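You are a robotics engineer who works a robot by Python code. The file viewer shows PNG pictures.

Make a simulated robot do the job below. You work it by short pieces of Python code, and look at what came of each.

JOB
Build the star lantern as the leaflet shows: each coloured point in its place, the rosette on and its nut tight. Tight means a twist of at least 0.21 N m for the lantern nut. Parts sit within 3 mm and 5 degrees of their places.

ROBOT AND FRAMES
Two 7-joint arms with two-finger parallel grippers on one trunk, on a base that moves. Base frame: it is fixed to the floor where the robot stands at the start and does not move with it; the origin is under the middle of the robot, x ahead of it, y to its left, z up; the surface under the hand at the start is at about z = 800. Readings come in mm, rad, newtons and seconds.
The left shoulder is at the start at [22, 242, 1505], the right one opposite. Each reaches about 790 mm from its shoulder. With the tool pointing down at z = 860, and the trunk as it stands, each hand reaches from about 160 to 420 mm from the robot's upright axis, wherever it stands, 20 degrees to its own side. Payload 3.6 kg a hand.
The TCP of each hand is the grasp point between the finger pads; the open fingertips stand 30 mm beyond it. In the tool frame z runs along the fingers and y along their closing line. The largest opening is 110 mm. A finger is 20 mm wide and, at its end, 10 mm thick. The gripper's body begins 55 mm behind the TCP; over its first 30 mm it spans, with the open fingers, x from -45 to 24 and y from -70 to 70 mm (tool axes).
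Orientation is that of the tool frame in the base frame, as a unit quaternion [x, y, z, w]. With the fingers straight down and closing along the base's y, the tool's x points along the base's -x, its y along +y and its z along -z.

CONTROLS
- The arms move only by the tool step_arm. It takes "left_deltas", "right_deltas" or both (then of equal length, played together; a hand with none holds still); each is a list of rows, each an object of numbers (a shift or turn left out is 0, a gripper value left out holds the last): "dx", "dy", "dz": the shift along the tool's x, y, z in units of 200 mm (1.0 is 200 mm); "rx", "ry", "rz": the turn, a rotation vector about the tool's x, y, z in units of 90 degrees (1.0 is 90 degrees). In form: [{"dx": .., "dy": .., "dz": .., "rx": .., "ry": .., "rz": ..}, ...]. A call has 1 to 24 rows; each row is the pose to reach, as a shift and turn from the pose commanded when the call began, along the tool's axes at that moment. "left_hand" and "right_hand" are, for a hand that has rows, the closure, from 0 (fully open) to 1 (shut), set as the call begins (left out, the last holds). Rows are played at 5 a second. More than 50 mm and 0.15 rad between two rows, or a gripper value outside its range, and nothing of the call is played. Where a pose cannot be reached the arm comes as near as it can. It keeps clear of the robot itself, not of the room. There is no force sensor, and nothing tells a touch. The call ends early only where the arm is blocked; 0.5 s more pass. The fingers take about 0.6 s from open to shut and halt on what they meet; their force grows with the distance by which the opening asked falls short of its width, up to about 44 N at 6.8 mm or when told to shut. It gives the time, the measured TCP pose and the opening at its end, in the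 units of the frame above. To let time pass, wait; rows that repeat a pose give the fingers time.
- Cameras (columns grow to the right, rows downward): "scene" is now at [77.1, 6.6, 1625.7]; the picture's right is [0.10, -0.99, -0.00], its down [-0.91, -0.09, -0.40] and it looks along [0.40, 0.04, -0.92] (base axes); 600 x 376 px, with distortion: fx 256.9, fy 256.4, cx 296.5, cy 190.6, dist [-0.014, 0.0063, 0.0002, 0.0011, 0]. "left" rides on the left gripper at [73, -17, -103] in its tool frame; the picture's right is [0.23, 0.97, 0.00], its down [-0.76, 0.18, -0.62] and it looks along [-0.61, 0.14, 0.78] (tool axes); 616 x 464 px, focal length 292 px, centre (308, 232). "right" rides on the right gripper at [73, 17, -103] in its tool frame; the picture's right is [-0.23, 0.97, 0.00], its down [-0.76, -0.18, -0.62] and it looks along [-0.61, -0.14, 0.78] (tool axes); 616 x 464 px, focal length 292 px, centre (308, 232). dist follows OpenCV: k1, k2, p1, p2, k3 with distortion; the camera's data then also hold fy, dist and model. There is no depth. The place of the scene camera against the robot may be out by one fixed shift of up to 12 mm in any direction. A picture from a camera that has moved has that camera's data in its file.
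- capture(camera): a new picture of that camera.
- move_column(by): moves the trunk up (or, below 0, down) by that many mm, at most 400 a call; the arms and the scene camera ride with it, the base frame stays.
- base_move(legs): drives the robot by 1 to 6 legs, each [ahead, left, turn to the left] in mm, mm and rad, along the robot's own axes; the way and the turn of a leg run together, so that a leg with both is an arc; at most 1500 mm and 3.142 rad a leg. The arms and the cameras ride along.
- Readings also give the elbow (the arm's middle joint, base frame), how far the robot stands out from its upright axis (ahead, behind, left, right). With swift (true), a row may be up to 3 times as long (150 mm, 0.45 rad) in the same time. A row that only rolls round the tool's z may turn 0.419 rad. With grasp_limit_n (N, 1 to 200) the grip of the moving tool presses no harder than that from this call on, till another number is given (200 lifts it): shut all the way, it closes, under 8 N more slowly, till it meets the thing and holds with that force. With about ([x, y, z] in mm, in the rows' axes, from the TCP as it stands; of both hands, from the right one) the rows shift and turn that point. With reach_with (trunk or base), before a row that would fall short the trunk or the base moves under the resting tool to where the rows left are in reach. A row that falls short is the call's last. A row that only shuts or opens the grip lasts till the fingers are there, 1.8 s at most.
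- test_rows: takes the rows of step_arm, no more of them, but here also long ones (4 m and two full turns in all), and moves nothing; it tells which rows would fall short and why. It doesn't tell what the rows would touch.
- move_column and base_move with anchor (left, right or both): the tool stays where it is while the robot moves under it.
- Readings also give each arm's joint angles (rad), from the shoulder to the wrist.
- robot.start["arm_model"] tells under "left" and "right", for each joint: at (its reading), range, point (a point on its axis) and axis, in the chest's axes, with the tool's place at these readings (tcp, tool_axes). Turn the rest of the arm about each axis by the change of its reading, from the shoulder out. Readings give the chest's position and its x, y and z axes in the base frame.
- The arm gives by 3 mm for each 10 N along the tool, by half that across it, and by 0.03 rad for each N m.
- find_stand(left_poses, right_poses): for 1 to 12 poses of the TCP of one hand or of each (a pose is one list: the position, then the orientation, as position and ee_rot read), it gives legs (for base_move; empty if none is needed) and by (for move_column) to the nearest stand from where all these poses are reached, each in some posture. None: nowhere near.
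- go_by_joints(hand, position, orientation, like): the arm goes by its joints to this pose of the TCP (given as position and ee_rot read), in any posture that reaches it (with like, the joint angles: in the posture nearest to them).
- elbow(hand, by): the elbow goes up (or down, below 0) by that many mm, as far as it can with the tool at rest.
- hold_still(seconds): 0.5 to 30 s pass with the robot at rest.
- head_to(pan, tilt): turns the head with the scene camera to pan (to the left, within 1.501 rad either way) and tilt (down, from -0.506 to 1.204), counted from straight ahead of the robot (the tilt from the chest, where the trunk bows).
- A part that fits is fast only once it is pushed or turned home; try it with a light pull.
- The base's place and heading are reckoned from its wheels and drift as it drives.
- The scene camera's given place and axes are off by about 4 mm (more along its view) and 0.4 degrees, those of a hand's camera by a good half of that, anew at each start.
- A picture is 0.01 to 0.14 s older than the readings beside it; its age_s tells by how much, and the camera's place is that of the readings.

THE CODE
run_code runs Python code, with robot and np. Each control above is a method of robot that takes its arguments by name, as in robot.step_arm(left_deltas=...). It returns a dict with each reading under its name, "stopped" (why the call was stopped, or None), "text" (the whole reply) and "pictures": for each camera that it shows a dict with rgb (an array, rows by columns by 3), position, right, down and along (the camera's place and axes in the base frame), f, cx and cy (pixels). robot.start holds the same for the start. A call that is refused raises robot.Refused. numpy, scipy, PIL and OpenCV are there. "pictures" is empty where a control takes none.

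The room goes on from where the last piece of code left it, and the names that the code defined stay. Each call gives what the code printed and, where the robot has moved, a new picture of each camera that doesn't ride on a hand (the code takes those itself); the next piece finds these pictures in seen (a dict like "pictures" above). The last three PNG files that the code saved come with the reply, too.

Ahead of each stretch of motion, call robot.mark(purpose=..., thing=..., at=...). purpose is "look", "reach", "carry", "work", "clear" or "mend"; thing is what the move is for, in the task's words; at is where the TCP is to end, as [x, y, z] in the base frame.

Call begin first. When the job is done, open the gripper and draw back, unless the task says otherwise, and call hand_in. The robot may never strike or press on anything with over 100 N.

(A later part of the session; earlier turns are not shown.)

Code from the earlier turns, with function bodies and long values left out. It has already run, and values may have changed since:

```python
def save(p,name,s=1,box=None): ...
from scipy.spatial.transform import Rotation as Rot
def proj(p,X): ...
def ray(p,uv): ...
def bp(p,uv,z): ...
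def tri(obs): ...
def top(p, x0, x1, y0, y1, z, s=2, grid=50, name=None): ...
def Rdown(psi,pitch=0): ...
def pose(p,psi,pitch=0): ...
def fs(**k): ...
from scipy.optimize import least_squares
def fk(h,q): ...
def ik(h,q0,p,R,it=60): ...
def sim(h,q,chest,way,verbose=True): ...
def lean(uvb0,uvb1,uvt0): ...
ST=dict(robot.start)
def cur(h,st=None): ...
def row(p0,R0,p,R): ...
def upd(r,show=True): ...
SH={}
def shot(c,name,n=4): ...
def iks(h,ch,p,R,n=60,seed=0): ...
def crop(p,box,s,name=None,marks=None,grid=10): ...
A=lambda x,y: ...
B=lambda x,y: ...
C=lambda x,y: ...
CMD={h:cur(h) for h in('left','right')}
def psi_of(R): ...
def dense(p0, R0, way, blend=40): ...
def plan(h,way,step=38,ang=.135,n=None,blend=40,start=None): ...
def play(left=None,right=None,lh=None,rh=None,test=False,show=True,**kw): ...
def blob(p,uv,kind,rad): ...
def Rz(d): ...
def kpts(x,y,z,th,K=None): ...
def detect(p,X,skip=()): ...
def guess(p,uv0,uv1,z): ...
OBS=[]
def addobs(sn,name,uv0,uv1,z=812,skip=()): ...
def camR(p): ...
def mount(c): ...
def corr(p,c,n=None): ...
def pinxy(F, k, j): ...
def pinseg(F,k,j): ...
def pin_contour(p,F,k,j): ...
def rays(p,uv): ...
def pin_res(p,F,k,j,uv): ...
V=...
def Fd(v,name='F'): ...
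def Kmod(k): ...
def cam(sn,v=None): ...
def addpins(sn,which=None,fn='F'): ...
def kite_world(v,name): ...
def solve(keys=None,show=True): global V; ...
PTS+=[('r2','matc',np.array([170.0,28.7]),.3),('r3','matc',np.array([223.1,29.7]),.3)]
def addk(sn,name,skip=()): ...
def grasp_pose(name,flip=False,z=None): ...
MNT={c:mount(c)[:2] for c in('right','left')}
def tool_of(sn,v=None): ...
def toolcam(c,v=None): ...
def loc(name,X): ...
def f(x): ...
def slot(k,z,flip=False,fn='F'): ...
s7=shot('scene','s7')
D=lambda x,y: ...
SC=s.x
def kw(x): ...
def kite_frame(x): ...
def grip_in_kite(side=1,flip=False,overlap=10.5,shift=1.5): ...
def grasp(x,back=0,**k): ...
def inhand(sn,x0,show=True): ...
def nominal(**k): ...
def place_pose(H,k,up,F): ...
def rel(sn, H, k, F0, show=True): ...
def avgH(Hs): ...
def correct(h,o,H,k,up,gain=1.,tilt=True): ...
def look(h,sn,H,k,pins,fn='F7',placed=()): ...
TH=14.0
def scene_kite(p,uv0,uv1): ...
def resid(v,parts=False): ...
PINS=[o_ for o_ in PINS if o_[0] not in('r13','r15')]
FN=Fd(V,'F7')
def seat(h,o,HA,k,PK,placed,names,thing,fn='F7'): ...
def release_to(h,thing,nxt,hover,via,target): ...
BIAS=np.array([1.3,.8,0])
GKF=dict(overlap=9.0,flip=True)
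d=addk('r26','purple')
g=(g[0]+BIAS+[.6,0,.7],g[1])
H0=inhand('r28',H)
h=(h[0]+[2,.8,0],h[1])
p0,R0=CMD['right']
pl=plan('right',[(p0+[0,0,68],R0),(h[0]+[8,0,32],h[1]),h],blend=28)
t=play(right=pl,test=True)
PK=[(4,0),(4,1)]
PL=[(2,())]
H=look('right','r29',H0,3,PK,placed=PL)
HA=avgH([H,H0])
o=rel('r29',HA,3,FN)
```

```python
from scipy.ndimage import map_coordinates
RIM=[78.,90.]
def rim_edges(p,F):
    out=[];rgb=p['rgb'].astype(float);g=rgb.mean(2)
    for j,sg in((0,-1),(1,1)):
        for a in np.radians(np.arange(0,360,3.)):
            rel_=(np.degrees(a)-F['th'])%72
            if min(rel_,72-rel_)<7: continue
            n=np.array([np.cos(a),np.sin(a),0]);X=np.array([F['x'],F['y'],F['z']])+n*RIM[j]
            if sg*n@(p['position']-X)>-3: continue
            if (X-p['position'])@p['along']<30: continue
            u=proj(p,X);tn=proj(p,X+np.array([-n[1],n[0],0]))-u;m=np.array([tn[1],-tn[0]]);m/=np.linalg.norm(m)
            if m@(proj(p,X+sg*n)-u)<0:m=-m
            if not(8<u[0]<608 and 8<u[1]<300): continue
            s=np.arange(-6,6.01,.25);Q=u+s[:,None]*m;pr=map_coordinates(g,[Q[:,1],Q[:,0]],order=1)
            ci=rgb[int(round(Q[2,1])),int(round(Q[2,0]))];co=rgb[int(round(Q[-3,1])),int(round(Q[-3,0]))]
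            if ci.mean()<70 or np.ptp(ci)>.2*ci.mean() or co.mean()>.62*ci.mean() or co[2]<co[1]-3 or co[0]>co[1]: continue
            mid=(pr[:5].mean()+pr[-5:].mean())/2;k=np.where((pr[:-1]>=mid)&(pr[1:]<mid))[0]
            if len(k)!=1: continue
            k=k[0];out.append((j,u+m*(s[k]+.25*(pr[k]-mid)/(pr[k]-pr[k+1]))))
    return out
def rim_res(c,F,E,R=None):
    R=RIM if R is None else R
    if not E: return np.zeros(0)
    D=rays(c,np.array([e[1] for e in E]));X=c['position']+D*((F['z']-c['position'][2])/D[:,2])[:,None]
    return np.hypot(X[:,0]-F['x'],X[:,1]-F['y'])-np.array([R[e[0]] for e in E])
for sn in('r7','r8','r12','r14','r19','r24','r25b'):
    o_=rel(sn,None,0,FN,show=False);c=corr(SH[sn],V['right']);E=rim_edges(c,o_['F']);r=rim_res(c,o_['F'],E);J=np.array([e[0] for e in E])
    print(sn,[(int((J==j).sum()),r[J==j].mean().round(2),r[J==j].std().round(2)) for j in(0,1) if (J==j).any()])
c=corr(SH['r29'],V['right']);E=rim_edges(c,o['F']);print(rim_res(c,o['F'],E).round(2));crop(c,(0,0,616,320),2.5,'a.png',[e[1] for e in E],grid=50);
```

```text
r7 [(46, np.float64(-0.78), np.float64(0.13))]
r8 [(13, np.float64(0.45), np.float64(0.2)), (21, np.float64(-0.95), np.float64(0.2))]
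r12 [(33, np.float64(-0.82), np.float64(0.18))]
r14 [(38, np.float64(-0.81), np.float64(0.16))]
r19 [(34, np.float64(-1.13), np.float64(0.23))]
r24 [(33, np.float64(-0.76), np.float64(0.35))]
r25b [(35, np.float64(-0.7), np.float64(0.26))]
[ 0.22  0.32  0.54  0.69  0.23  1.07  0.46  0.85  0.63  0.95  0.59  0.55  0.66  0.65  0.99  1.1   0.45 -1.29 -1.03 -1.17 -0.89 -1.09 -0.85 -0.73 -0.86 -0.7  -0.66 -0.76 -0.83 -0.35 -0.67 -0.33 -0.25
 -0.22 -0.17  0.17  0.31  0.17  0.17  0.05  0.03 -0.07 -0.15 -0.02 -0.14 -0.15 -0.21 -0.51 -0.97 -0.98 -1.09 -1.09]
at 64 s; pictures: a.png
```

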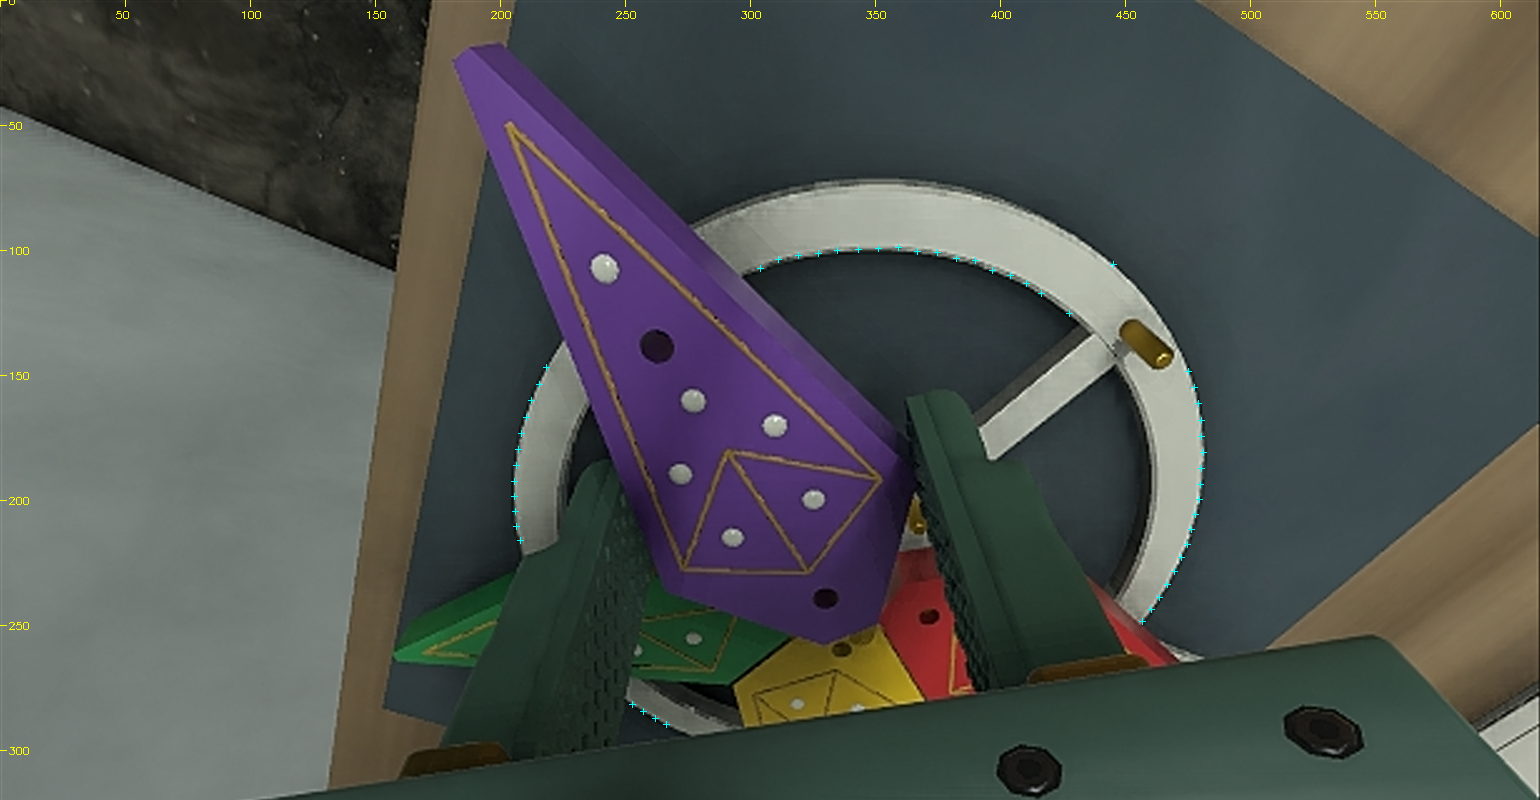

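```python
RIM=[78.5,89.2]
def rel(sn,H,k,F0,show=True,zs=1.0,xs=5):
    p=SH[sn];c=corr(p,V[p['cam']]);pins=[o for o in PINS if o[0]==sn and o[3]!=2];K=Kmod(V['K'])
    ko=p.get('placed',{});E=rim_edges(c,F0)
    def Fx(x): return {**F0,'x':F0['x']+x[0],'y':F0['y']+x[1],'z':F0['z']+x[2],'th':F0['th']+x[3]}
    def res(x):
        cc=corr(p,V[p['cam']],np.r_[x[4:6],0,0,0,0]);F=Fx(x)
        r=[pin_res(cc,F,o[2],o[3],o[4])/.7 for o in pins]+[rim_res(cc,F,E)/.35]
        for kk,d in ko.items():
            ii=list(d);X=kpts(*pinxy(F,kk,0),F['z']+TH,F['th']-72*kk,K);r.append((proj(cc,X[ii])-np.array([d[i] for i in ii])).ravel()/.6)
        return np.concatenate(r+[x[4:6]/.12,[x[2]/zs,x[3]/(xs/10)],x[:2]/xs])
    s=least_squares(res,np.zeros(6),loss='soft_l1');E=rim_edges(c,Fx(s.x));s=least_squares(res,s.x,loss='soft_l1');F=Fx(s.x)
    v={**V,'n_'+sn:np.r_[s.x[4:6],0,0,0,0]};pos,R=tool_of(sn,v)
    Rm,t=MNT[p['cam']];pos=p['position']-R@t
    out=dict(F=F,pos=pos,R=R,E=E)
    if H is not None:
        Rk=R@H[1];h0=pos+R@H[0];h1=h0+Rk@K[1];b0,b1=h0-Rk[:,2]*TH,h1-Rk[:,2]*TH
        e0=b0-np.r_[pinxy(F,k,0),F['z']];e1=b1-np.r_[pinxy(F,k,1),F['z']];out.update(e0=e0,e1=e1)
        if show: print('hole bottoms minus pin feet',e0.round(2),e1.round(2),'normal',np.degrees(Rk[:2,2]).round(2))
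    if show: print('frame shift',s.x.round(2),'nE',len(E),'rms',np.sqrt((s.fun**2).mean()).round(2),'tool-cmd',(pos-CMD[p['cam']][0]).round(2),'read-cmd',(p['tcp']-CMD[p['cam']][0]).round(2))
    return out
PINS=[o_ for o_ in PINS if not(o_[0]=='r29' and o_[3]==0)]
o=rel('r29',HA,3,FN)
o,ok=seat('right',o,HA,3,[(4,1)],PL,'r30','purple point')
```

```text
hole bottoms minus pin feet [ 1.11  0.67 26.96] [ 1.16  0.72 26.9 ] normal [0.2  0.33]
frame shift [-0.41 -1.78  1.18  0.06 -0.44 -0.01] nE 50 rms 0.71 tool-cmd [-1.27 -1.78  2.1 ] read-cmd [-1.06  0.68  1.91]
move [-0.99 -0.69 -7.42] [ 0.33 -0.2   0.07]
NOTE ["right joints allow a turn about the tool's z of: [4.538, -1.745]"]
right t 64.3 [ 379.6 -127.2  861.7] psi -56.10 err [-1.3  0.5  0.9] [-0.11  0.34 -0.07] w 53.5 q [ 1.52  1.21 -1.98  2.33 -2.44  1.43 -1.36] elb [261.3, -367.9, 1165.3] chest [115.8, 158.6, 1204.6]
r30a n 8 hole0 [-25.77   5.07  14.92] hole1 [ 33.66 -12.58  15.22] normal [0.31 0.07] yaw -163.45 rms 0.09
r30a pins [(4, 1)]
hole bottoms minus pin feet [-0.82  0.5  19.17] [-0.85  0.46 19.25] normal [0.21 0.14]
frame shift [ 0.47 -0.56  1.46 -0.1  -0.22  0.01] nE 44 rms 0.66 tool-cmd [-1.26 -0.07  2.08] read-cmd [-1.27  0.47  0.92]
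move [  0.67  -0.39 -12.71] [ 0.    0.   -0.04]
NOTE ["right joints allow a turn about the tool's z of: [4.538, -1.92]"]
right t 65.7 [ 379.5 -128.3  849. ] psi -56.10 err [-2.  -0.2  0.9] [ 0.04  0.38 -0.02] w 53.5 q [ 1.49  1.18 -2.    2.29 -2.46  1.38 -1.34] elb [267.1, -361.6, 1161.8] chest [116.1, 158.8, 1208.0]
r30b n 8 hole0 [-25.77   5.07  14.91] hole1 [ 33.66 -12.58  15.22] normal [0.33 0.09] yaw -163.45 rms 0.07
r30b pins [(4, 1)]
hole bottoms minus pin feet [ 0.57 -0.24  4.45] [ 0.63 -0.17  4.66] normal [0.31 0.07]
frame shift [ 1.42 -0.58  0.58  0.07 -0.11 -0.01] nE 44 rms 0.63 tool-cmd [ 0.36 -0.57 -0.76] read-cmd [-2.04 -0.24  0.94]
NOTE ["right joints allow a turn about the tool's z of: [4.887, -1.92]"]
right t 66.5 [ 379.6 -126.9  842.7] psi -56.21 err [-1.9  1.2  2.2] [-0.47  0.14 -0.13] w 53.5 q [ 1.48  1.18 -2.01  2.28 -2.47  1.37 -1.32] elb [269.7, -362.2, 1161.4] chest [115.8, 158.9, 1208.1]
r30c n 8 hole0 [-25.72   5.12  14.81] hole1 [ 33.69 -12.61  15.29] normal [ 0.44 -0.06] yaw -163.39 rms 0.24
r30c pins [(4, 1)]
hole bottoms minus pin feet [ 0.29 -0.25 -0.34] [ 0.23 -0.32 -0.48] normal [-0.06  0.13]
frame shift [-0.02 -0.1   0.63 -0.15 -0.05  0.02] nE 40 rms 0.68 tool-cmd [-1.44 -0.    1.89] read-cmd [-1.94  1.16  2.19]
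at 67 s; pictures: scene, a.png
```

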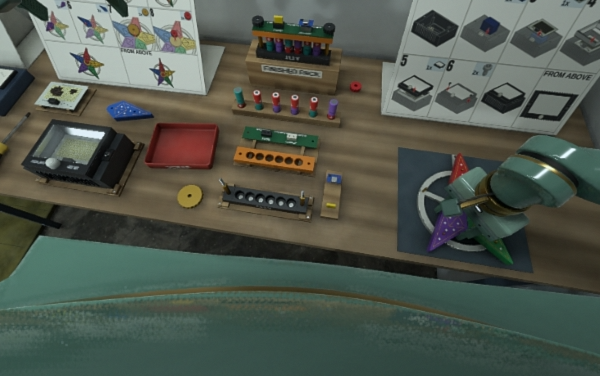

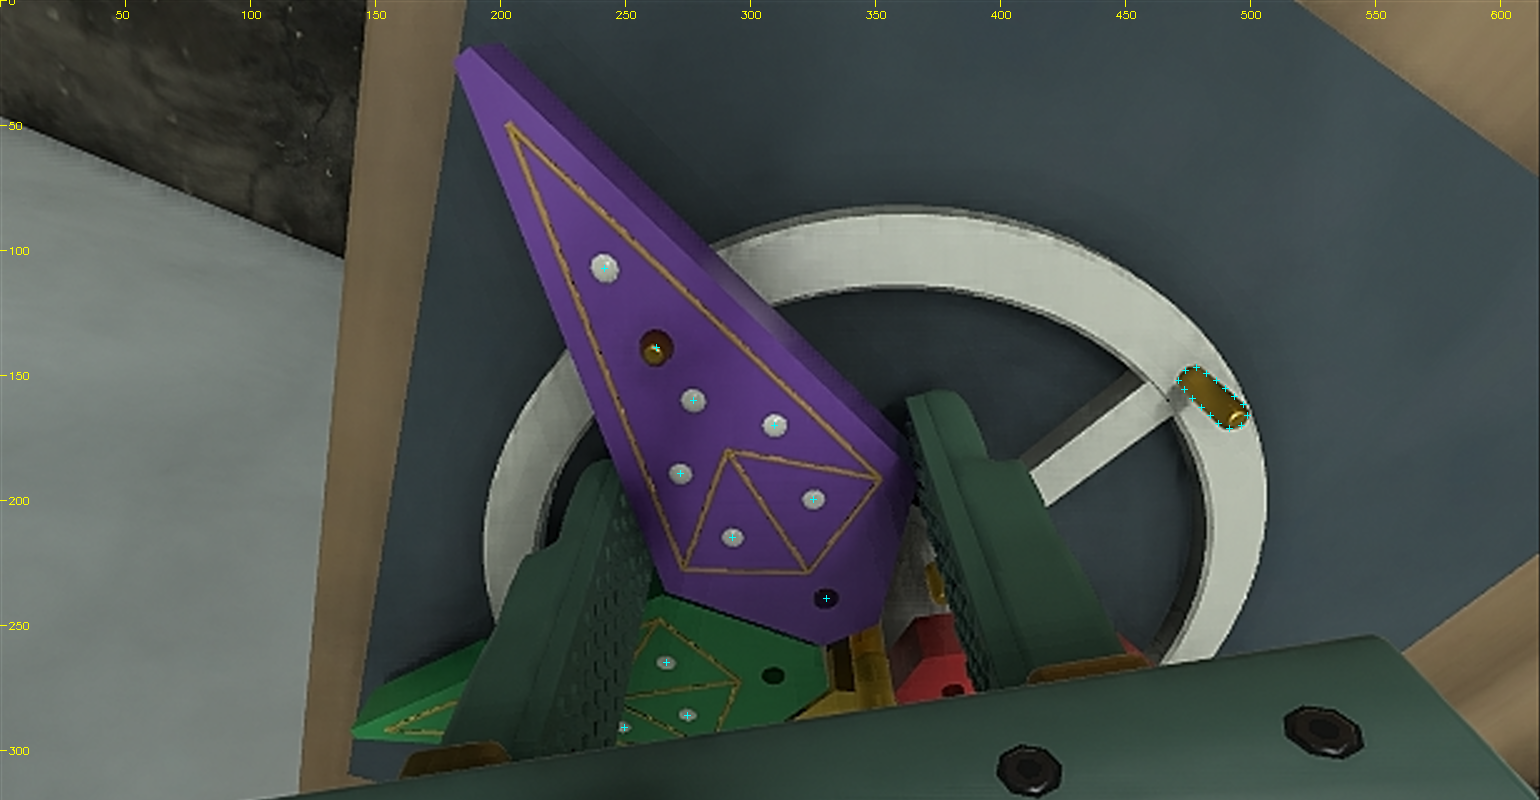

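```python
cs=corr(SH['s2'],SC);l1=corr(SH['l1'],V['left']);l2=corr(SH['l2'],V['left'])
print('lamp',tri([(cs,(348/3,387/3)),(l1,(997/2,307/2))]),tri([(cs,(262/3,527/3)),(l1,(1148/2,92/2))]))
print('wall',[bp(cam('r3'),u,0).round() for u in[(2,141),(220,103)]],[bp(cam('r8'),u,0).round() for u in[(2,102),(219,154)]])
V['blue']=scene_kite(s7,(347/3,322/3),(410/3,337/3))
for sn,u0,u1 in[('l2',(615.3-528/3,463.3-1238/3),(615.3-655/3,463.3-1323/3))]:
    p=cam(sn);print(bp(p,u0,817.6),bp(p,u1,817.6))
print('rosette',bp(cs,(568/3,587/3),809),'nut',bp(cs,(1067/3,256/3),815))
print('pack',[bp(cs,np.array(u)/3,803.6).round() for u in[(1005,278),(750,252),(1143,341),(1148,187),(1020,378),(700,338)]])
print(tri([(cs,(1000/3,303/3)),(l1,(203/2,325/2))]))
def chest_pose(bx,by,hd,dz=0):
    Rh=Rz(hd);return np.array([bx,by,0])+Rh@[44,2,1205+dz],Rh@Rot.from_euler('y',7.45,degrees=True).as_matrix()
def sim2(h,q,C,way,start=None):
    cp,cR=C;t,R,_,_=fk(h,q);curp=np.r_[cR@t+cp,psi_of(cR@R)]
    if start is not None: curp[3]=start
    for nm,w in way:
        w=np.array(w,float);n=int(max(np.linalg.norm(w[:3]-curp[:3])/30,abs(w[3]-curp[3])/10,1))+1;em=0
        for s in np.linspace(0,1,n+1)[1:]:
            x=curp+(w-curp)*s;q,e,pts=ik(h,q,cR.T@(x[:3]-cp),cR.T@Rdown(x[3]));em=max(em,e)
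        curp=w;print('  ',nm,np.round(q,2),'err',round(em,1),'elbow',np.round(cR@pts[3]+cp))
    return q
q=sim2('left',ST['left_joint angles'],chest_pose(72,156,0),[('blue',[592,655,833,-112]),('up',[560,600,960,-130])])
for hd in(-28,-35,-42):
    print(hd);sim2('left',q,chest_pose(72,156,hd),[('bluep',[435,-114,860,-308]),('up',[430,0,950,-270]),('ros',[385,428,833,-90]),('up',[450,250,950,-120]),('rosp',[415,-160,860,-180]),('nut',[730,65,833,-90]),('nutp',[415,-160,870,20]),('nutp',[415,-160,870,-320])],start=-130+hd)
```

```text
lamp (array([504.34508339, 606.93995597, 860.21362612]), [array([-2.3, -0.2]), array([-3.9, -0.2])]) (array([385.04826499, 613.51011418, 861.89267674]), [array([-0.4, -0. ]), array([-0.7,  0. ])])
wall [array([-830., -430.,    0.]), array([  -0., -481.,    0.])] [array([-391., -458.,    0.]), array([ 198., -493.,    0.])]
5 [ 601.78873507  661.52508359 -109.79722974] 1.6020861113564755
[597.43555784 678.81095588 817.6       ] [593.20390127 618.18403836 817.6       ]
rosette [383.56082837 419.66144092 809.        ] nut [737.50588682  65.75809068 815.        ]
pack [array([717., 118., 804.]), array([725., 349., 804.]), array([659.,  -2., 804.]), array([847., -12., 804.]), array([609., 101., 804.]), array([623., 374., 804.])]
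(array([620.77663298, 127.68033831, 871.97438003]), [array([-0.4,  0.7]), array([-0.8,  1. ])])
   blue [ 0.97  0.88 -0.84  1.01  1.67 -1.73 -1.43] err 0.0 elbow [ 308.  627. 1073.]
   up [ 1.07  1.09 -0.86  1.54  2.   -2.1  -1.23] err 0.0 elbow [ 280.  666. 1122.]
-28
   bluep [ 1.   -0.12 -1.11  1.27  1.51 -2.21 -2.98] err 0.0 elbow [ 427.  173. 1014.]
   up [ 1.15  0.27 -1.18  1.91  2.1  -2.5  -1.78] err 0.0 elbow [ 506.  265. 1051.]
   ros [ 0.5   1.78 -1.5   2.5   0.87 -0.95  0.3 ] err 51.0 elbow [ 378.  622. 1238.]
   up [ 1.03  1.21 -1.13  2.5   1.95 -2.01  0.33] err 57.0 elbow [ 475.  538. 1128.]
   rosp [ 1.1  -0.27 -1.2   1.02  1.48 -2.04 -0.83] err 0.0 elbow [ 410.  129. 1045.]
   nut [ 1.2   0.21 -0.87  0.63  1.38 -1.78 -0.25] err 0.0 elbow [ 510.  247. 1070.]
   nutp [ 1.03 -0.3  -1.05  1.04  1.4  -2.17  2.67] err 0.0 elbow [ 396.  128. 1033.]
   nutp [ 1.16 -0.25 -1.27  1.05  1.57 -2.02 -2.99] err 74.5 elbow [ 422.  130. 1058.]
-35
   bluep [ 0.97  0.05 -1.08  1.44  1.58 -2.27 -2.84] err 0.0 elbow [ 455.  171. 1004.]
   up [ 1.19  0.44 -1.23  2.03  2.08 -2.37 -1.76] err 0.0 elbow [ 540.  258. 1068.]
   ros [ 0.71  1.89 -1.88  2.5   0.66 -0.83  0.38] err 86.5 elbow [ 400.  596. 1258.]
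   up [ 1.13  1.46 -1.31  2.5   1.83 -1.79  0.26] err 94.7 elbow [ 487.  538. 1175.]
   rosp [ 1.17 -0.06 -1.32  1.22  1.63 -1.98 -0.68] err 40.9 elbow [ 459.  126. 1052.]
   nut [ 1.17  0.52 -1.09  0.95  1.63 -1.75 -0.07] err 0.0 elbow [ 545.  283. 1070.]
   nutp [ 1.25 -0.04 -1.42  1.24  1.71 -1.92  2.82] err 0.0 elbow [ 471.  124. 1072.]
   nutp [ 1.07 -0.09 -1.16  1.24  1.57 -2.16 -2.99] err 30.2 elbow [ 442.  127. 1032.]
-42
   bluep [ 0.94  0.21 -1.06  1.59  1.64 -2.29 -2.73] err 0.0 elbow [ 484.  167. 1000.]
   up [ 1.17  0.6  -1.21  2.16  2.08 -2.33 -1.69] err 0.0 elbow [ 564.  248. 1074.]
   ros [ 0.84  2.   -2.17  2.5   0.45 -0.72  0.46] err 121.2 elbow [ 417.  568. 1274.]
   up [ 0.99  1.73 -1.26  2.5   1.71 -1.57  0.17] err 131.1 elbow [ 483.  534. 1224.]
   rosp [ 1.14  0.11 -1.29  1.39  1.66 -2.03 -0.56] err 87.0 elbow [ 488.  120. 1043.]
   nut [ 1.07  0.74 -1.04  1.16  1.67 -1.75  0.02] err 0.0 elbow [ 565.  299. 1069.]
   nutp [ 1.25  0.14 -1.41  1.41  1.74 -1.93  2.94] err 0.0 elbow [ 502.  116. 1070.]
   nutp [ 1.04  0.07 -1.12  1.41  1.63 -2.22 -2.96] err 0.0 elbow [ 469.  122. 1020.]
at 67 s; pictures: none, as the robot has not moved
```

```python
V['blue']=np.array([597.4,678.8,-94.0])
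qr=sim2('right',ST['right_joint angles'],chest_pose(72,156,0),[('park',[380,-330,950,-56])])
for bx,by,hd,dz in[(25,100,-42,0),(20,110,-45,30),(30,80,-38,20)]:
    print(bx,by,hd,dz);C_=chest_pose(bx,by,hd,dz);print('  S',(C_[0]+C_[1]@[19,242,0]).round(),(C_[0]+C_[1]@[19,-242,0]).round())
    sim2('left',q,C_,[('bluep',[435,-114,860,-308]),('up',[490,50,930,-250]),('up',[510,300,930,-130]),('ros',[400,420,900,-90]),('ros',[385,421,833,-90]),('up',[400,425,915,-90]),('up',[510,290,925,-110]),('up',[490,50,925,-130]),('rosp',[415,-160,860,-150]),('nut',[730,65,900,-90]),('nut',[737,65,833,-90]),('nutp',[415,-160,870,0]),('nutp',[415,-160,870,-300])],start=-130+hd)
    qq=qr
    for s in np.linspace(0,1,5)[1:]: qq=sim2('right',qq,chest_pose(72+(bx-72)*s,156+(by-156)*s,hd*s,dz*s),[('park',[380,-330,950,-56])])
```

```text
park [ 1.75  1.76 -1.83  2.09 -2.19  1.67 -2.34] err 0.0 elbow [ 103. -395. 1194.]
25 100 -42 0
  S [ 235.  239. 1203.] [ -89. -120. 1203.]
   bluep [ 0.89  0.41 -1.    1.73  1.69 -2.28 -2.8 ] err 0.0 elbow [ 464.  170. 1000.]
   up [ 0.89  1.03 -0.92  2.19  1.96 -2.14 -1.89] err 0.0 elbow [ 508.  337. 1085.]
   up [ 0.62  2.04 -1.15  2.32  1.74 -0.99 -0.85] err 0.0 elbow [ 396.  484. 1312.]
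   ros [ 0.73  2.31 -1.83  2.41  1.28 -0.51 -0.44] err 0.0 elbow [ 317.  500. 1355.]
   ros [ 1.    2.14 -2.15  2.31  0.94 -0.57 -0.18] err 0.0 elbow [ 327.  526. 1286.]
   up [ 0.63  2.36 -1.77  2.42  1.35 -0.43 -0.53] err 0.0 elbow [ 320.  485. 1377.]
   up [ 0.49  2.03 -1.05  2.32  1.71 -0.95 -0.46] err 0.0 elbow [ 410.  473. 1316.]
   up [ 0.77  0.97 -0.78  2.18  1.97 -2.26  0.24] err 0.0 elbow [ 498.  334. 1061.]
   rosp [ 0.9   0.23 -0.96  1.58  1.63 -2.34 -0.03] err 0.0 elbow [437. 123. 993.]
   nut [ 0.97  0.74 -0.55  1.14  1.65 -2.15 -0.02] err 0.0 elbow [ 514.  256. 1061.]
   nut [ 0.93  0.66 -0.55  0.95  1.44 -1.91 -0.24] err 0.0 elbow [ 505.  237. 1043.]
   nutp [ 0.94  0.25 -1.    1.6   1.68 -2.33  2.62] err 0.0 elbow [ 446.  122. 1002.]
   nutp [ 0.79  0.13 -0.76  1.6   1.64 -2.61 -2.58] err 0.0 elbow [402. 114. 968.]
   park [ 1.75  1.38 -1.84  1.97 -2.14  1.64 -2.24] err 0.0 elbow [ 110. -417. 1200.]
   park [ 1.73  1.   -1.81  1.79 -2.09  1.62 -2.23] err 0.0 elbow [ 111. -419. 1202.]
   park [ 1.71  0.65 -1.78  1.56 -2.05  1.63 -2.29] err 0.0 elbow [ 106. -403. 1199.]
   park [ 1.69  0.29 -1.77  1.28 -2.01  1.65 -2.41] err 0.0 elbow [  99. -372. 1194.]
20 110 -45 30
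  S [ 237.  238. 1233.] [-105. -104. 1233.]
   bluep [ 0.85  0.45 -1.    1.69  1.58 -2.15 -2.89] err 0.0 elbow [ 461.  173. 1023.]
   up [ 0.76  1.05 -0.86  2.16  1.83 -2.06 -1.96] err 0.0 elbow [ 504.  339. 1104.]
   up [ 0.44  2.03 -1.16  2.29  1.6  -0.8  -0.81] err 0.0 elbow [ 426.  461. 1346.]
   ros [ 0.7   2.21 -1.93  2.36  0.97 -0.42 -0.16] err 0.0 elbow [ 357.  495. 1366.]
   ros [ 1.03  2.05 -2.29  2.24  0.71 -0.5   0.06] err 0.0 elbow [ 362.  518. 1295.]
   up [ 0.62  2.26 -1.88  2.38  1.02 -0.36 -0.23] err 0.0 elbow [ 355.  485. 1385.]
   up [ 0.37  2.01 -1.08  2.29  1.57 -0.8  -0.41] err 0.0 elbow [ 436.  454. 1342.]
   up [ 0.66  1.01 -0.75  2.16  1.83 -2.13  0.14] err 0.0 elbow [ 495.  338. 1085.]
   rosp [ 0.86  0.27 -0.97  1.54  1.52 -2.2  -0.13] err 0.0 elbow [ 434.  127. 1016.]
   nut [ 0.92  0.78 -0.56  1.11  1.6  -2.02 -0.09] err 0.0 elbow [ 513.  257. 1086.]
   nut [ 0.9   0.68 -0.57  0.87  1.42 -1.78 -0.32] err 0.0 elbow [ 505.  231. 1070.]
   nutp [ 0.85  0.25 -0.91  1.56  1.54 -2.28  2.52] err 0.0 elbow [ 429.  125. 1012.]
   nutp [ 0.88  0.28 -0.96  1.56  1.56 -2.24 -2.72] err 0.0 elbow [ 437.  126. 1019.]
   park [ 1.74  1.35 -1.85  1.94 -2.13  1.61 -2.24] err 0.0 elbow [ 111. -414. 1206.]
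   park [ 1.7   0.95 -1.82  1.73 -2.08  1.58 -2.24] err 0.0 elbow [ 111. -410. 1211.]
   park [ 1.67  0.56 -1.8   1.46 -2.04  1.58 -2.33] err 0.0 elbow [ 105. -386. 1210.]
   park [ 1.63  0.17 -1.79  1.1  -2.    1.59 -2.49] err 0.0 elbow [  98. -341. 1206.]
30 80 -38 20
  S [ 230.  234. 1223.] [ -68. -148. 1223.]
   bluep [ 0.86  0.37 -1.03  1.71  1.61 -2.23 -2.88] err 0.0 elbow [ 452.  172. 1010.]
   up [ 0.85  0.97 -0.93  2.16  1.89 -2.14 -1.95] err 0.0 elbow [ 492.  338. 1087.]
   up [ 0.51  1.96 -1.07  2.28  1.69 -0.99 -0.86] err 0.0 elbow [ 397.  482. 1314.]
   ros [ 0.63  2.2  -1.76  2.35  1.18 -0.46 -0.37] err 0.0 elbow [ 332.  495. 1361.]
   ros [ 0.88  2.01 -2.07  2.24  0.85 -0.51 -0.09] err 0.0 elbow [ 344.  517. 1293.]
   up [ 0.54  2.25 -1.7   2.37  1.25 -0.39 -0.45] err 0.0 elbow [ 333.  484. 1380.]
   up [ 0.4   1.94 -0.98  2.28  1.66 -0.97 -0.46] err 0.0 elbow [ 408.  475. 1313.]
   up [ 0.76  0.93 -0.82  2.16  1.89 -2.23  0.16] err 0.0 elbow [ 483.  336. 1069.]
   rosp [ 0.88  0.2  -1.02  1.56  1.55 -2.26 -0.12] err 0.0 elbow [ 429.  126. 1005.]
   nut [ 0.99  0.68 -0.6   1.09  1.58 -2.08 -0.1 ] err 0.0 elbow [ 506.  248. 1076.]
   nut [ 0.97  0.59 -0.62  0.85  1.4  -1.82 -0.33] err 0.0 elbow [ 499.  225. 1061.]
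   nutp [ 0.87  0.19 -0.98  1.58  1.58 -2.34  2.54] err 0.0 elbow [ 425.  124. 1003.]
   nutp [ 0.85  0.17 -0.95  1.58  1.58 -2.36 -2.7 ] err 0.0 elbow [ 421.  123. 1000.]
   park [ 1.75  1.4  -1.85  2.   -2.14  1.62 -2.21] err 0.0 elbow [ 113. -422. 1204.]
   park [ 1.72  1.06 -1.83  1.85 -2.1   1.59 -2.17] err 0.0 elbow [ 117. -431. 1209.]
   park [ 1.69  0.72 -1.8   1.67 -2.08  1.59 -2.19] err 0.0 elbow [ 115. -425. 1208.]
   park [ 1.66  0.4  -1.78  1.44 -2.05  1.6  -2.26] err 0.0 elbow [ 109. -406. 1206.]
at 67 s; pictures: none, as the robot has not moved
```

```python
p0,R0=CMD['right']
robot.mark(purpose='clear',thing='purple point',at=[545,-125,965])
play(right=[(p0+[0,0,2.5],R0)],rh=0.39,show=False)
CMD['left']=(np.array([560.,530,1100]),Rdown(10,25))
print(cur('left')[0],np.degrees(Rot.from_matrix(cur('left')[1]@CMD['left'][1].T).as_rotvec()))
GB=dict(overlap=7.3)
h=grasp(V['blue'],back=110,**GB);h=(h[0]+[-10,-15,0],Rdown(-95));print(h[0],psi_of(h[1]))
pL=plan('left',[h]);pR=plan('right',[(p0+[0,0,70],R0),([540,-125,965],Rdown(-20))],n=len(pL)-2)
t=play(left=pL,right=pR,test=True);print(len(pL),t);assert 'every row' in t
robot.mark(purpose='reach',thing='blue point',at=list(grasp(V['blue'],**GB)[0]))
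play(left=pL,right=pR,lh=0.34)
shot('left','l3');shot('right','r31');shot('scene','s31')
d=addk('l3','blue');crop(SH['l3'],(0,0,616,320),2.5,'a.png',list(d.values()),grid=50)
d=addk('l1','yellow');d2=addk('l1','blue');crop(SH['l1'],(0,0,616,320),2.5,'b.png',list(d.values())+list(d2.values()),grid=50)
d=addk('l2','blue');crop(SH['l2'],(300,0,516,100),5,'c.png',list(d.values()),grid=50);
```

```text
NOTE ["right joints allow a turn about the tool's z of: [4.538, -1.92]"]
[ 561.   529.2 1099.1] [ 0.02020949 -0.03090658 -0.01155809]
[582.55954566 635.71503594 943.39340511] -95.0
15 every row is in reach
NOTE ["left joints allow a turn about the tool's z of: [2.269, -3.84]", "right joints allow a turn about the tool's z of: [5.934, -0.698]"]
left t 70.8 [582.6 635.1 944.9] psi -95.11 err [ 0.  -0.6  1.5] [-0.01 -0.16 -0.11] w 73.0 q [ 1.21  1.09 -1.04  1.34  1.96 -1.94 -0.83] elb [294.6, 661.5, 1132.4] chest [117.0, 158.1, 1203.7]
right t 70.8 [ 537.7 -123.5  964. ] psi -19.92 err [-2.3  1.5 -1. ] [ 0.23 -0.04  0.08] w 67.1 q [ 1.87  0.95 -1.93  1.86 -2.01  1.58 -2.38] elb [334.2, -323.2, 1224.2] chest [117.0, 158.1, 1203.7]
l3 blue [0, 1, 2, 3, 4, 5, 6, 7]
l1 yellow [0, 1, 2, 3, 4, 5, 6, 7]
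l1 blue [0, 1, 2, 3, 4, 5, 6, 7]
l2 blue [0, 1, 2, 3, 4, 5, 6, 7]
at 71 s; pictures: scene, a.png, b.png, c.png
```

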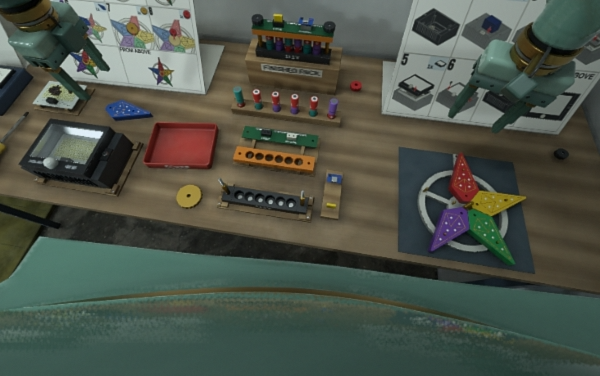

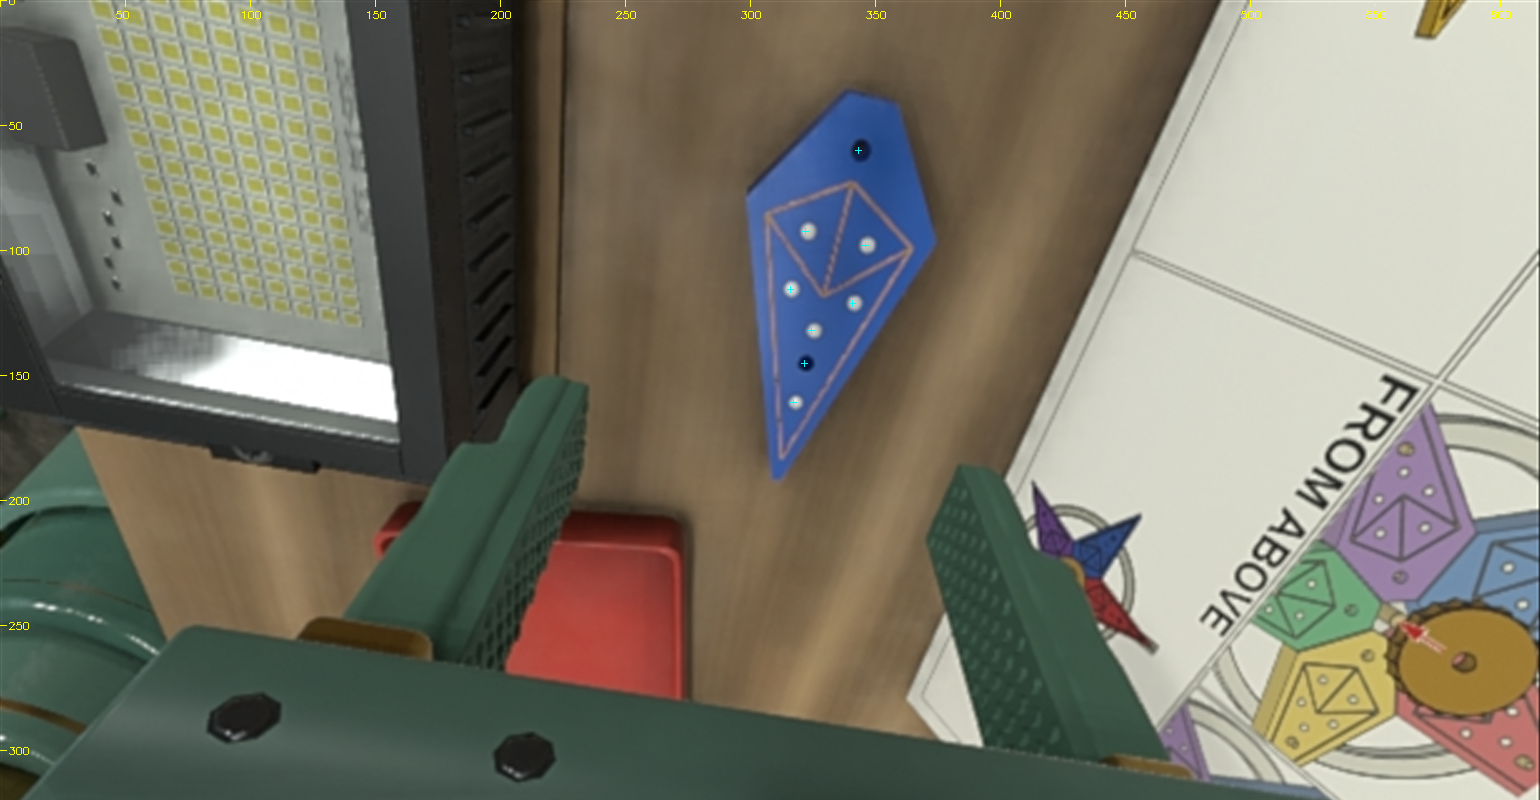

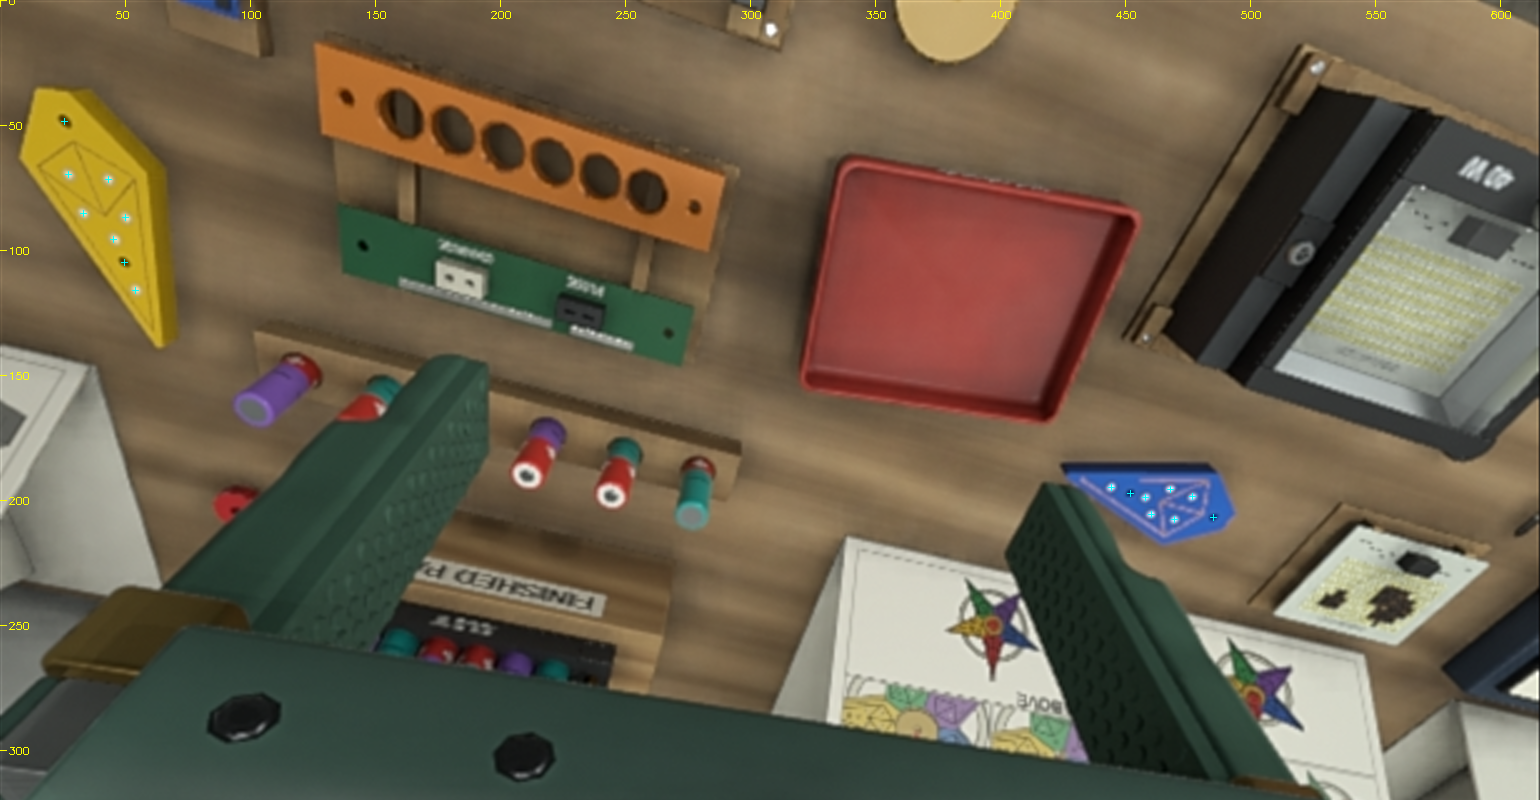

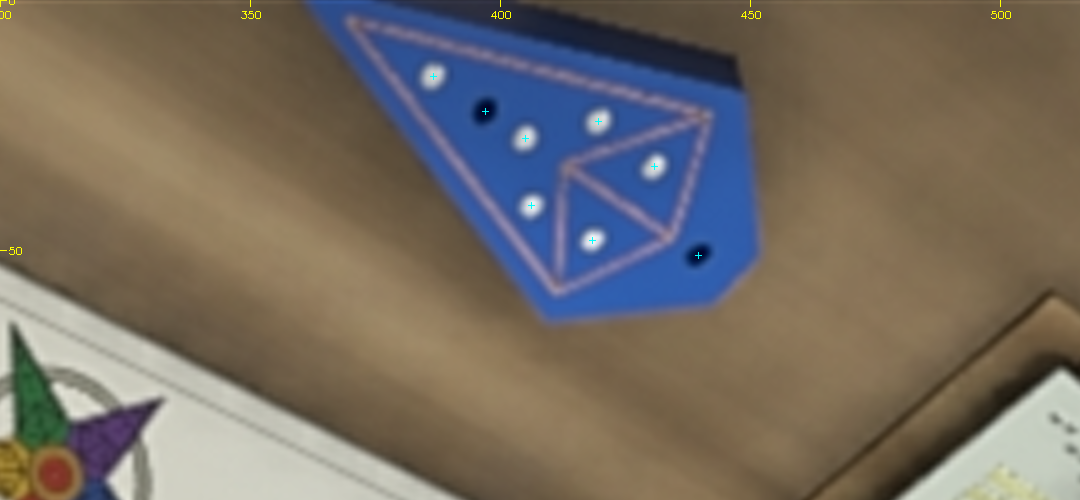

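```python
MNT['left']=mount('left')[:2];print(mount('left')[1:])
ALLOBS,ALLPINS=list(OBS),list(PINS)
def solve_left(extra=()):
    global OBS,PINS,PTS
    keep=(OBS,PINS,PTS)
    OBS=[o for o in OBS if o[0][0]=='l'];PINS=[];PTS=[]
    sns=sorted(set(o[0] for o in OBS))
    for it in range(2):
        solve(['left','blue']+['n_'+s for s in sns]+list(extra),show='all' if it else False)
        if it==0: OBS=[(sn,nm,detect(cam(sn),kite_world(V,nm))) for sn,nm,d in OBS]
    OBS=[o for o in keep[0] if o[0][0]!='l']+OBS;PINS,PTS=keep[1:]
solve_left()
h=grasp(V['blue'],back=36,**GB);print(h[0],psi_of(h[1]))
play(left=plan('left',[h],step=28))
shot('left','l4');d=addk('l4','blue');solve_left();crop(SH['l4'],(150,0,480,300),4.5,'a.png',list(OBS[-1][2].values()),grid=10)
tl=toolcam('left');w=ST['left_gripper_width'];print([proj(tl,[1+sx*9.6,sy*w/2,23.1]).round(1) for sy in(1,-1) for sx in(1,-1)])
```

```text
(array([  72.79939846,  -16.81442838, -103.20046335]), [array([  72.4,  -17.6, -104.4]), array([  72.6,  -17. , -103.8]), array([  72.6,  -15.3, -103.1]), array([  73.5,  -17.3, -101.4])])
left [-0.17 -0.13 -0.1  -0.45  0.95 -0.95] +- [0.15 0.12 0.08 0.85 0.88 0.55]
blue [600.57 679.69 -94.22] +- [0.61 0.53 0.13]
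n_l1 [-0.02  0.06  0.05 -0.61  0.01  0.24] +- [0.07 0.07 0.08 0.49 0.45 0.43]
n_l2 [ 0.02 -0.08 -0.02  0.31 -0.08  0.37] +- [0.07 0.08 0.07 0.5  0.47 0.5 ]
n_l3 [-0.   -0.   -0.02  0.08 -0.14 -0.36] +- [0.08 0.08 0.07 0.48 0.46 0.44]
{}
[595.62277981 651.62287348 869.39340511] -111.14782710973805
NOTE ["left joints allow a turn about the tool's z of: [1.571, -4.363]"]
left t 72.1 [598.8 653.2 867.7] psi -111.19 err [ 3.2  1.6 -1.7] [ 0.09  0.06 -0.04] w 73.0 q [ 1.09  0.96 -1.    1.09  1.79 -1.76 -1.34] elb [310.0, 641.7, 1102.2] chest [117.0, 158.0, 1203.7]
l4 blue [0, 1, 2, 3, 4, 5, 6, 7]
left [-0.16 -0.13 -0.05 -0.65  1.42 -0.65] +- [0.13 0.12 0.08 0.78 0.73 0.44]
blue [601.24 679.69 -94.29] +- [0.56 0.48 0.11]
n_l1 [-0.02  0.07  0.04 -0.69  0.03  0.3 ] +- [0.07 0.07 0.07 0.51 0.45 0.39]
n_l2 [ 0.01 -0.08 -0.04  0.36 -0.15  0.28] +- [0.07 0.08 0.07 0.5  0.47 0.48]
n_l3 [ 0.04 -0.05 -0.02  0.6   0.24 -0.36] +- [0.07 0.08 0.07 0.46 0.39 0.4 ]
n_l4 [-0.04  0.04  0.01 -0.59 -0.37  0.03] +- [0.08 0.08 0.07 0.49 0.43 0.37]
{}
[array([385.8, 183.9]), array([371.9, 214.7]), array([237.4, 152.2]), array([234.4, 187.6])]
at 72 s; pictures: scene, a.png
```

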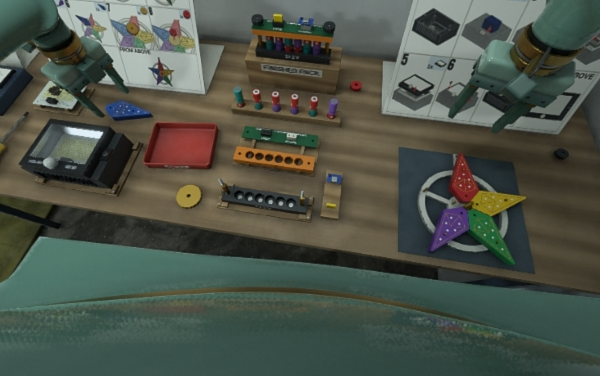

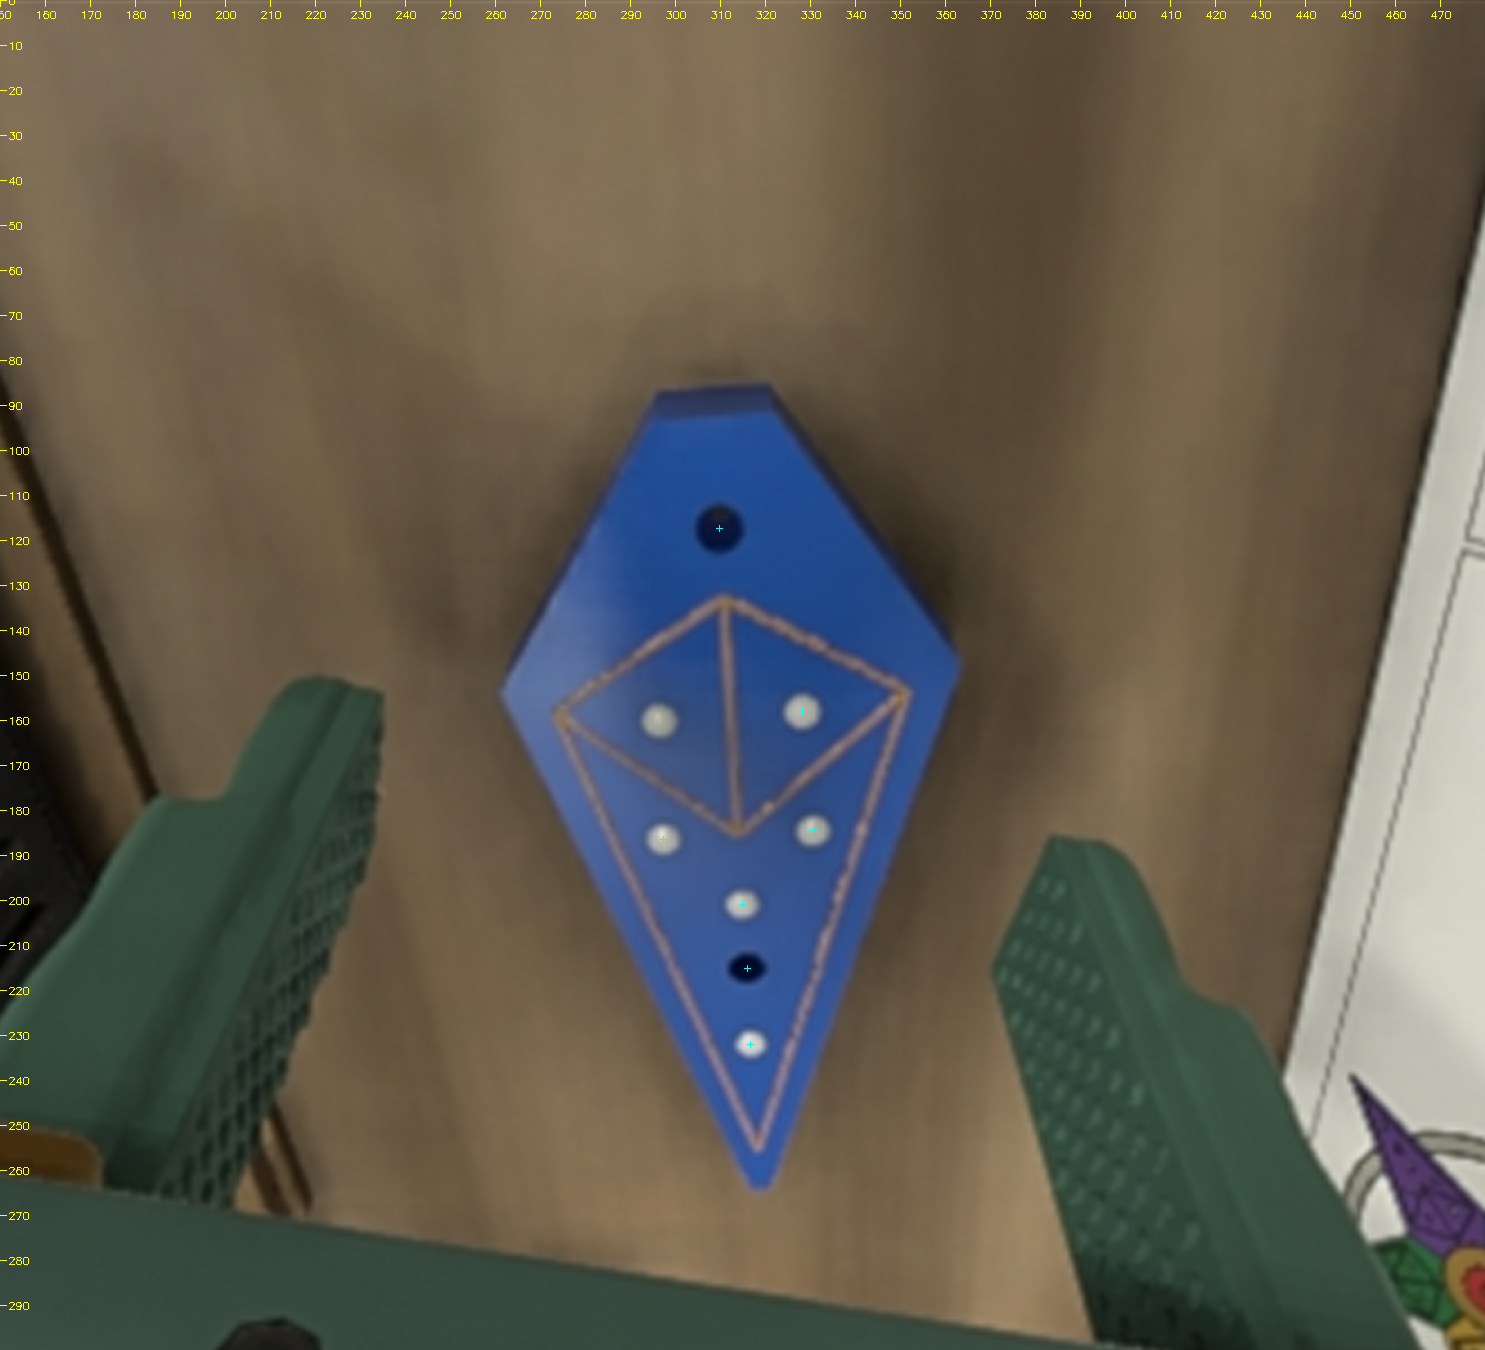

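```python
g=grasp(V['blue'],**GB);g=(g[0]+g[1]@[.7,.6,0]+[-1.0,-.5,0],g[1]);print(g[0])
play(left=plan('left',[g],step=13),lh=0.40)
shot('left','l5');H=inhand('l5',nominal(**GB));print(nominal(**GB)[0]);assert np.abs(H[0]-nominal(**GB)[0]).max()<3
play(left=[g],lh=1,grasp_limit_n=30)
shot('left','l6');H0=inhand('l6',H)
crop(SH['l6'],(150,0,480,300),3.5,'a.png',list(SH['l6']['kite'].values()),grid=50);
```

```text
[596.07062137 651.56619108 833.39340511]
NOTE ["left joints allow a turn about the tool's z of: [1.571, -4.363]"]
left t 73.4 [597.4 649.7 832.8] psi -111.19 err [ 1.3 -1.9 -0.6] [0.19 0.13 0.03] w 66.0 q [ 1.06  0.92 -1.04  1.02  1.75 -1.65 -1.41] elb [316.2, 631.9, 1086.9] chest [117.1, 158.0, 1203.8]
l5 n 8 hole0 [28.12 -7.23 14.38] hole1 [-31.18  10.85  14.64] normal [-0.24  0.  ] yaw 16.95 rms 0.08
[27.960983   -5.51168159 15.8       ]
NOTE ["left joints allow a turn about the tool's z of: [1.571, -4.363]"]
left t 74.6 [598.1 650.5 833. ] psi -111.19 err [ 2.  -1.1 -0.4] [0.15 0.38 0.03] w 53.3 q [ 1.07  0.92 -1.04  1.01  1.75 -1.65 -1.41] elb [315.3, 632.4, 1086.3] chest [117.0, 157.9, 1203.8]
l6 n 8 hole0 [27.84 -5.86 14.91] hole1 [-31.6   11.76  15.21] normal [-0.38 -0.31] yaw 16.51 rms 0.06
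at 75 s; pictures: scene, a.png
```

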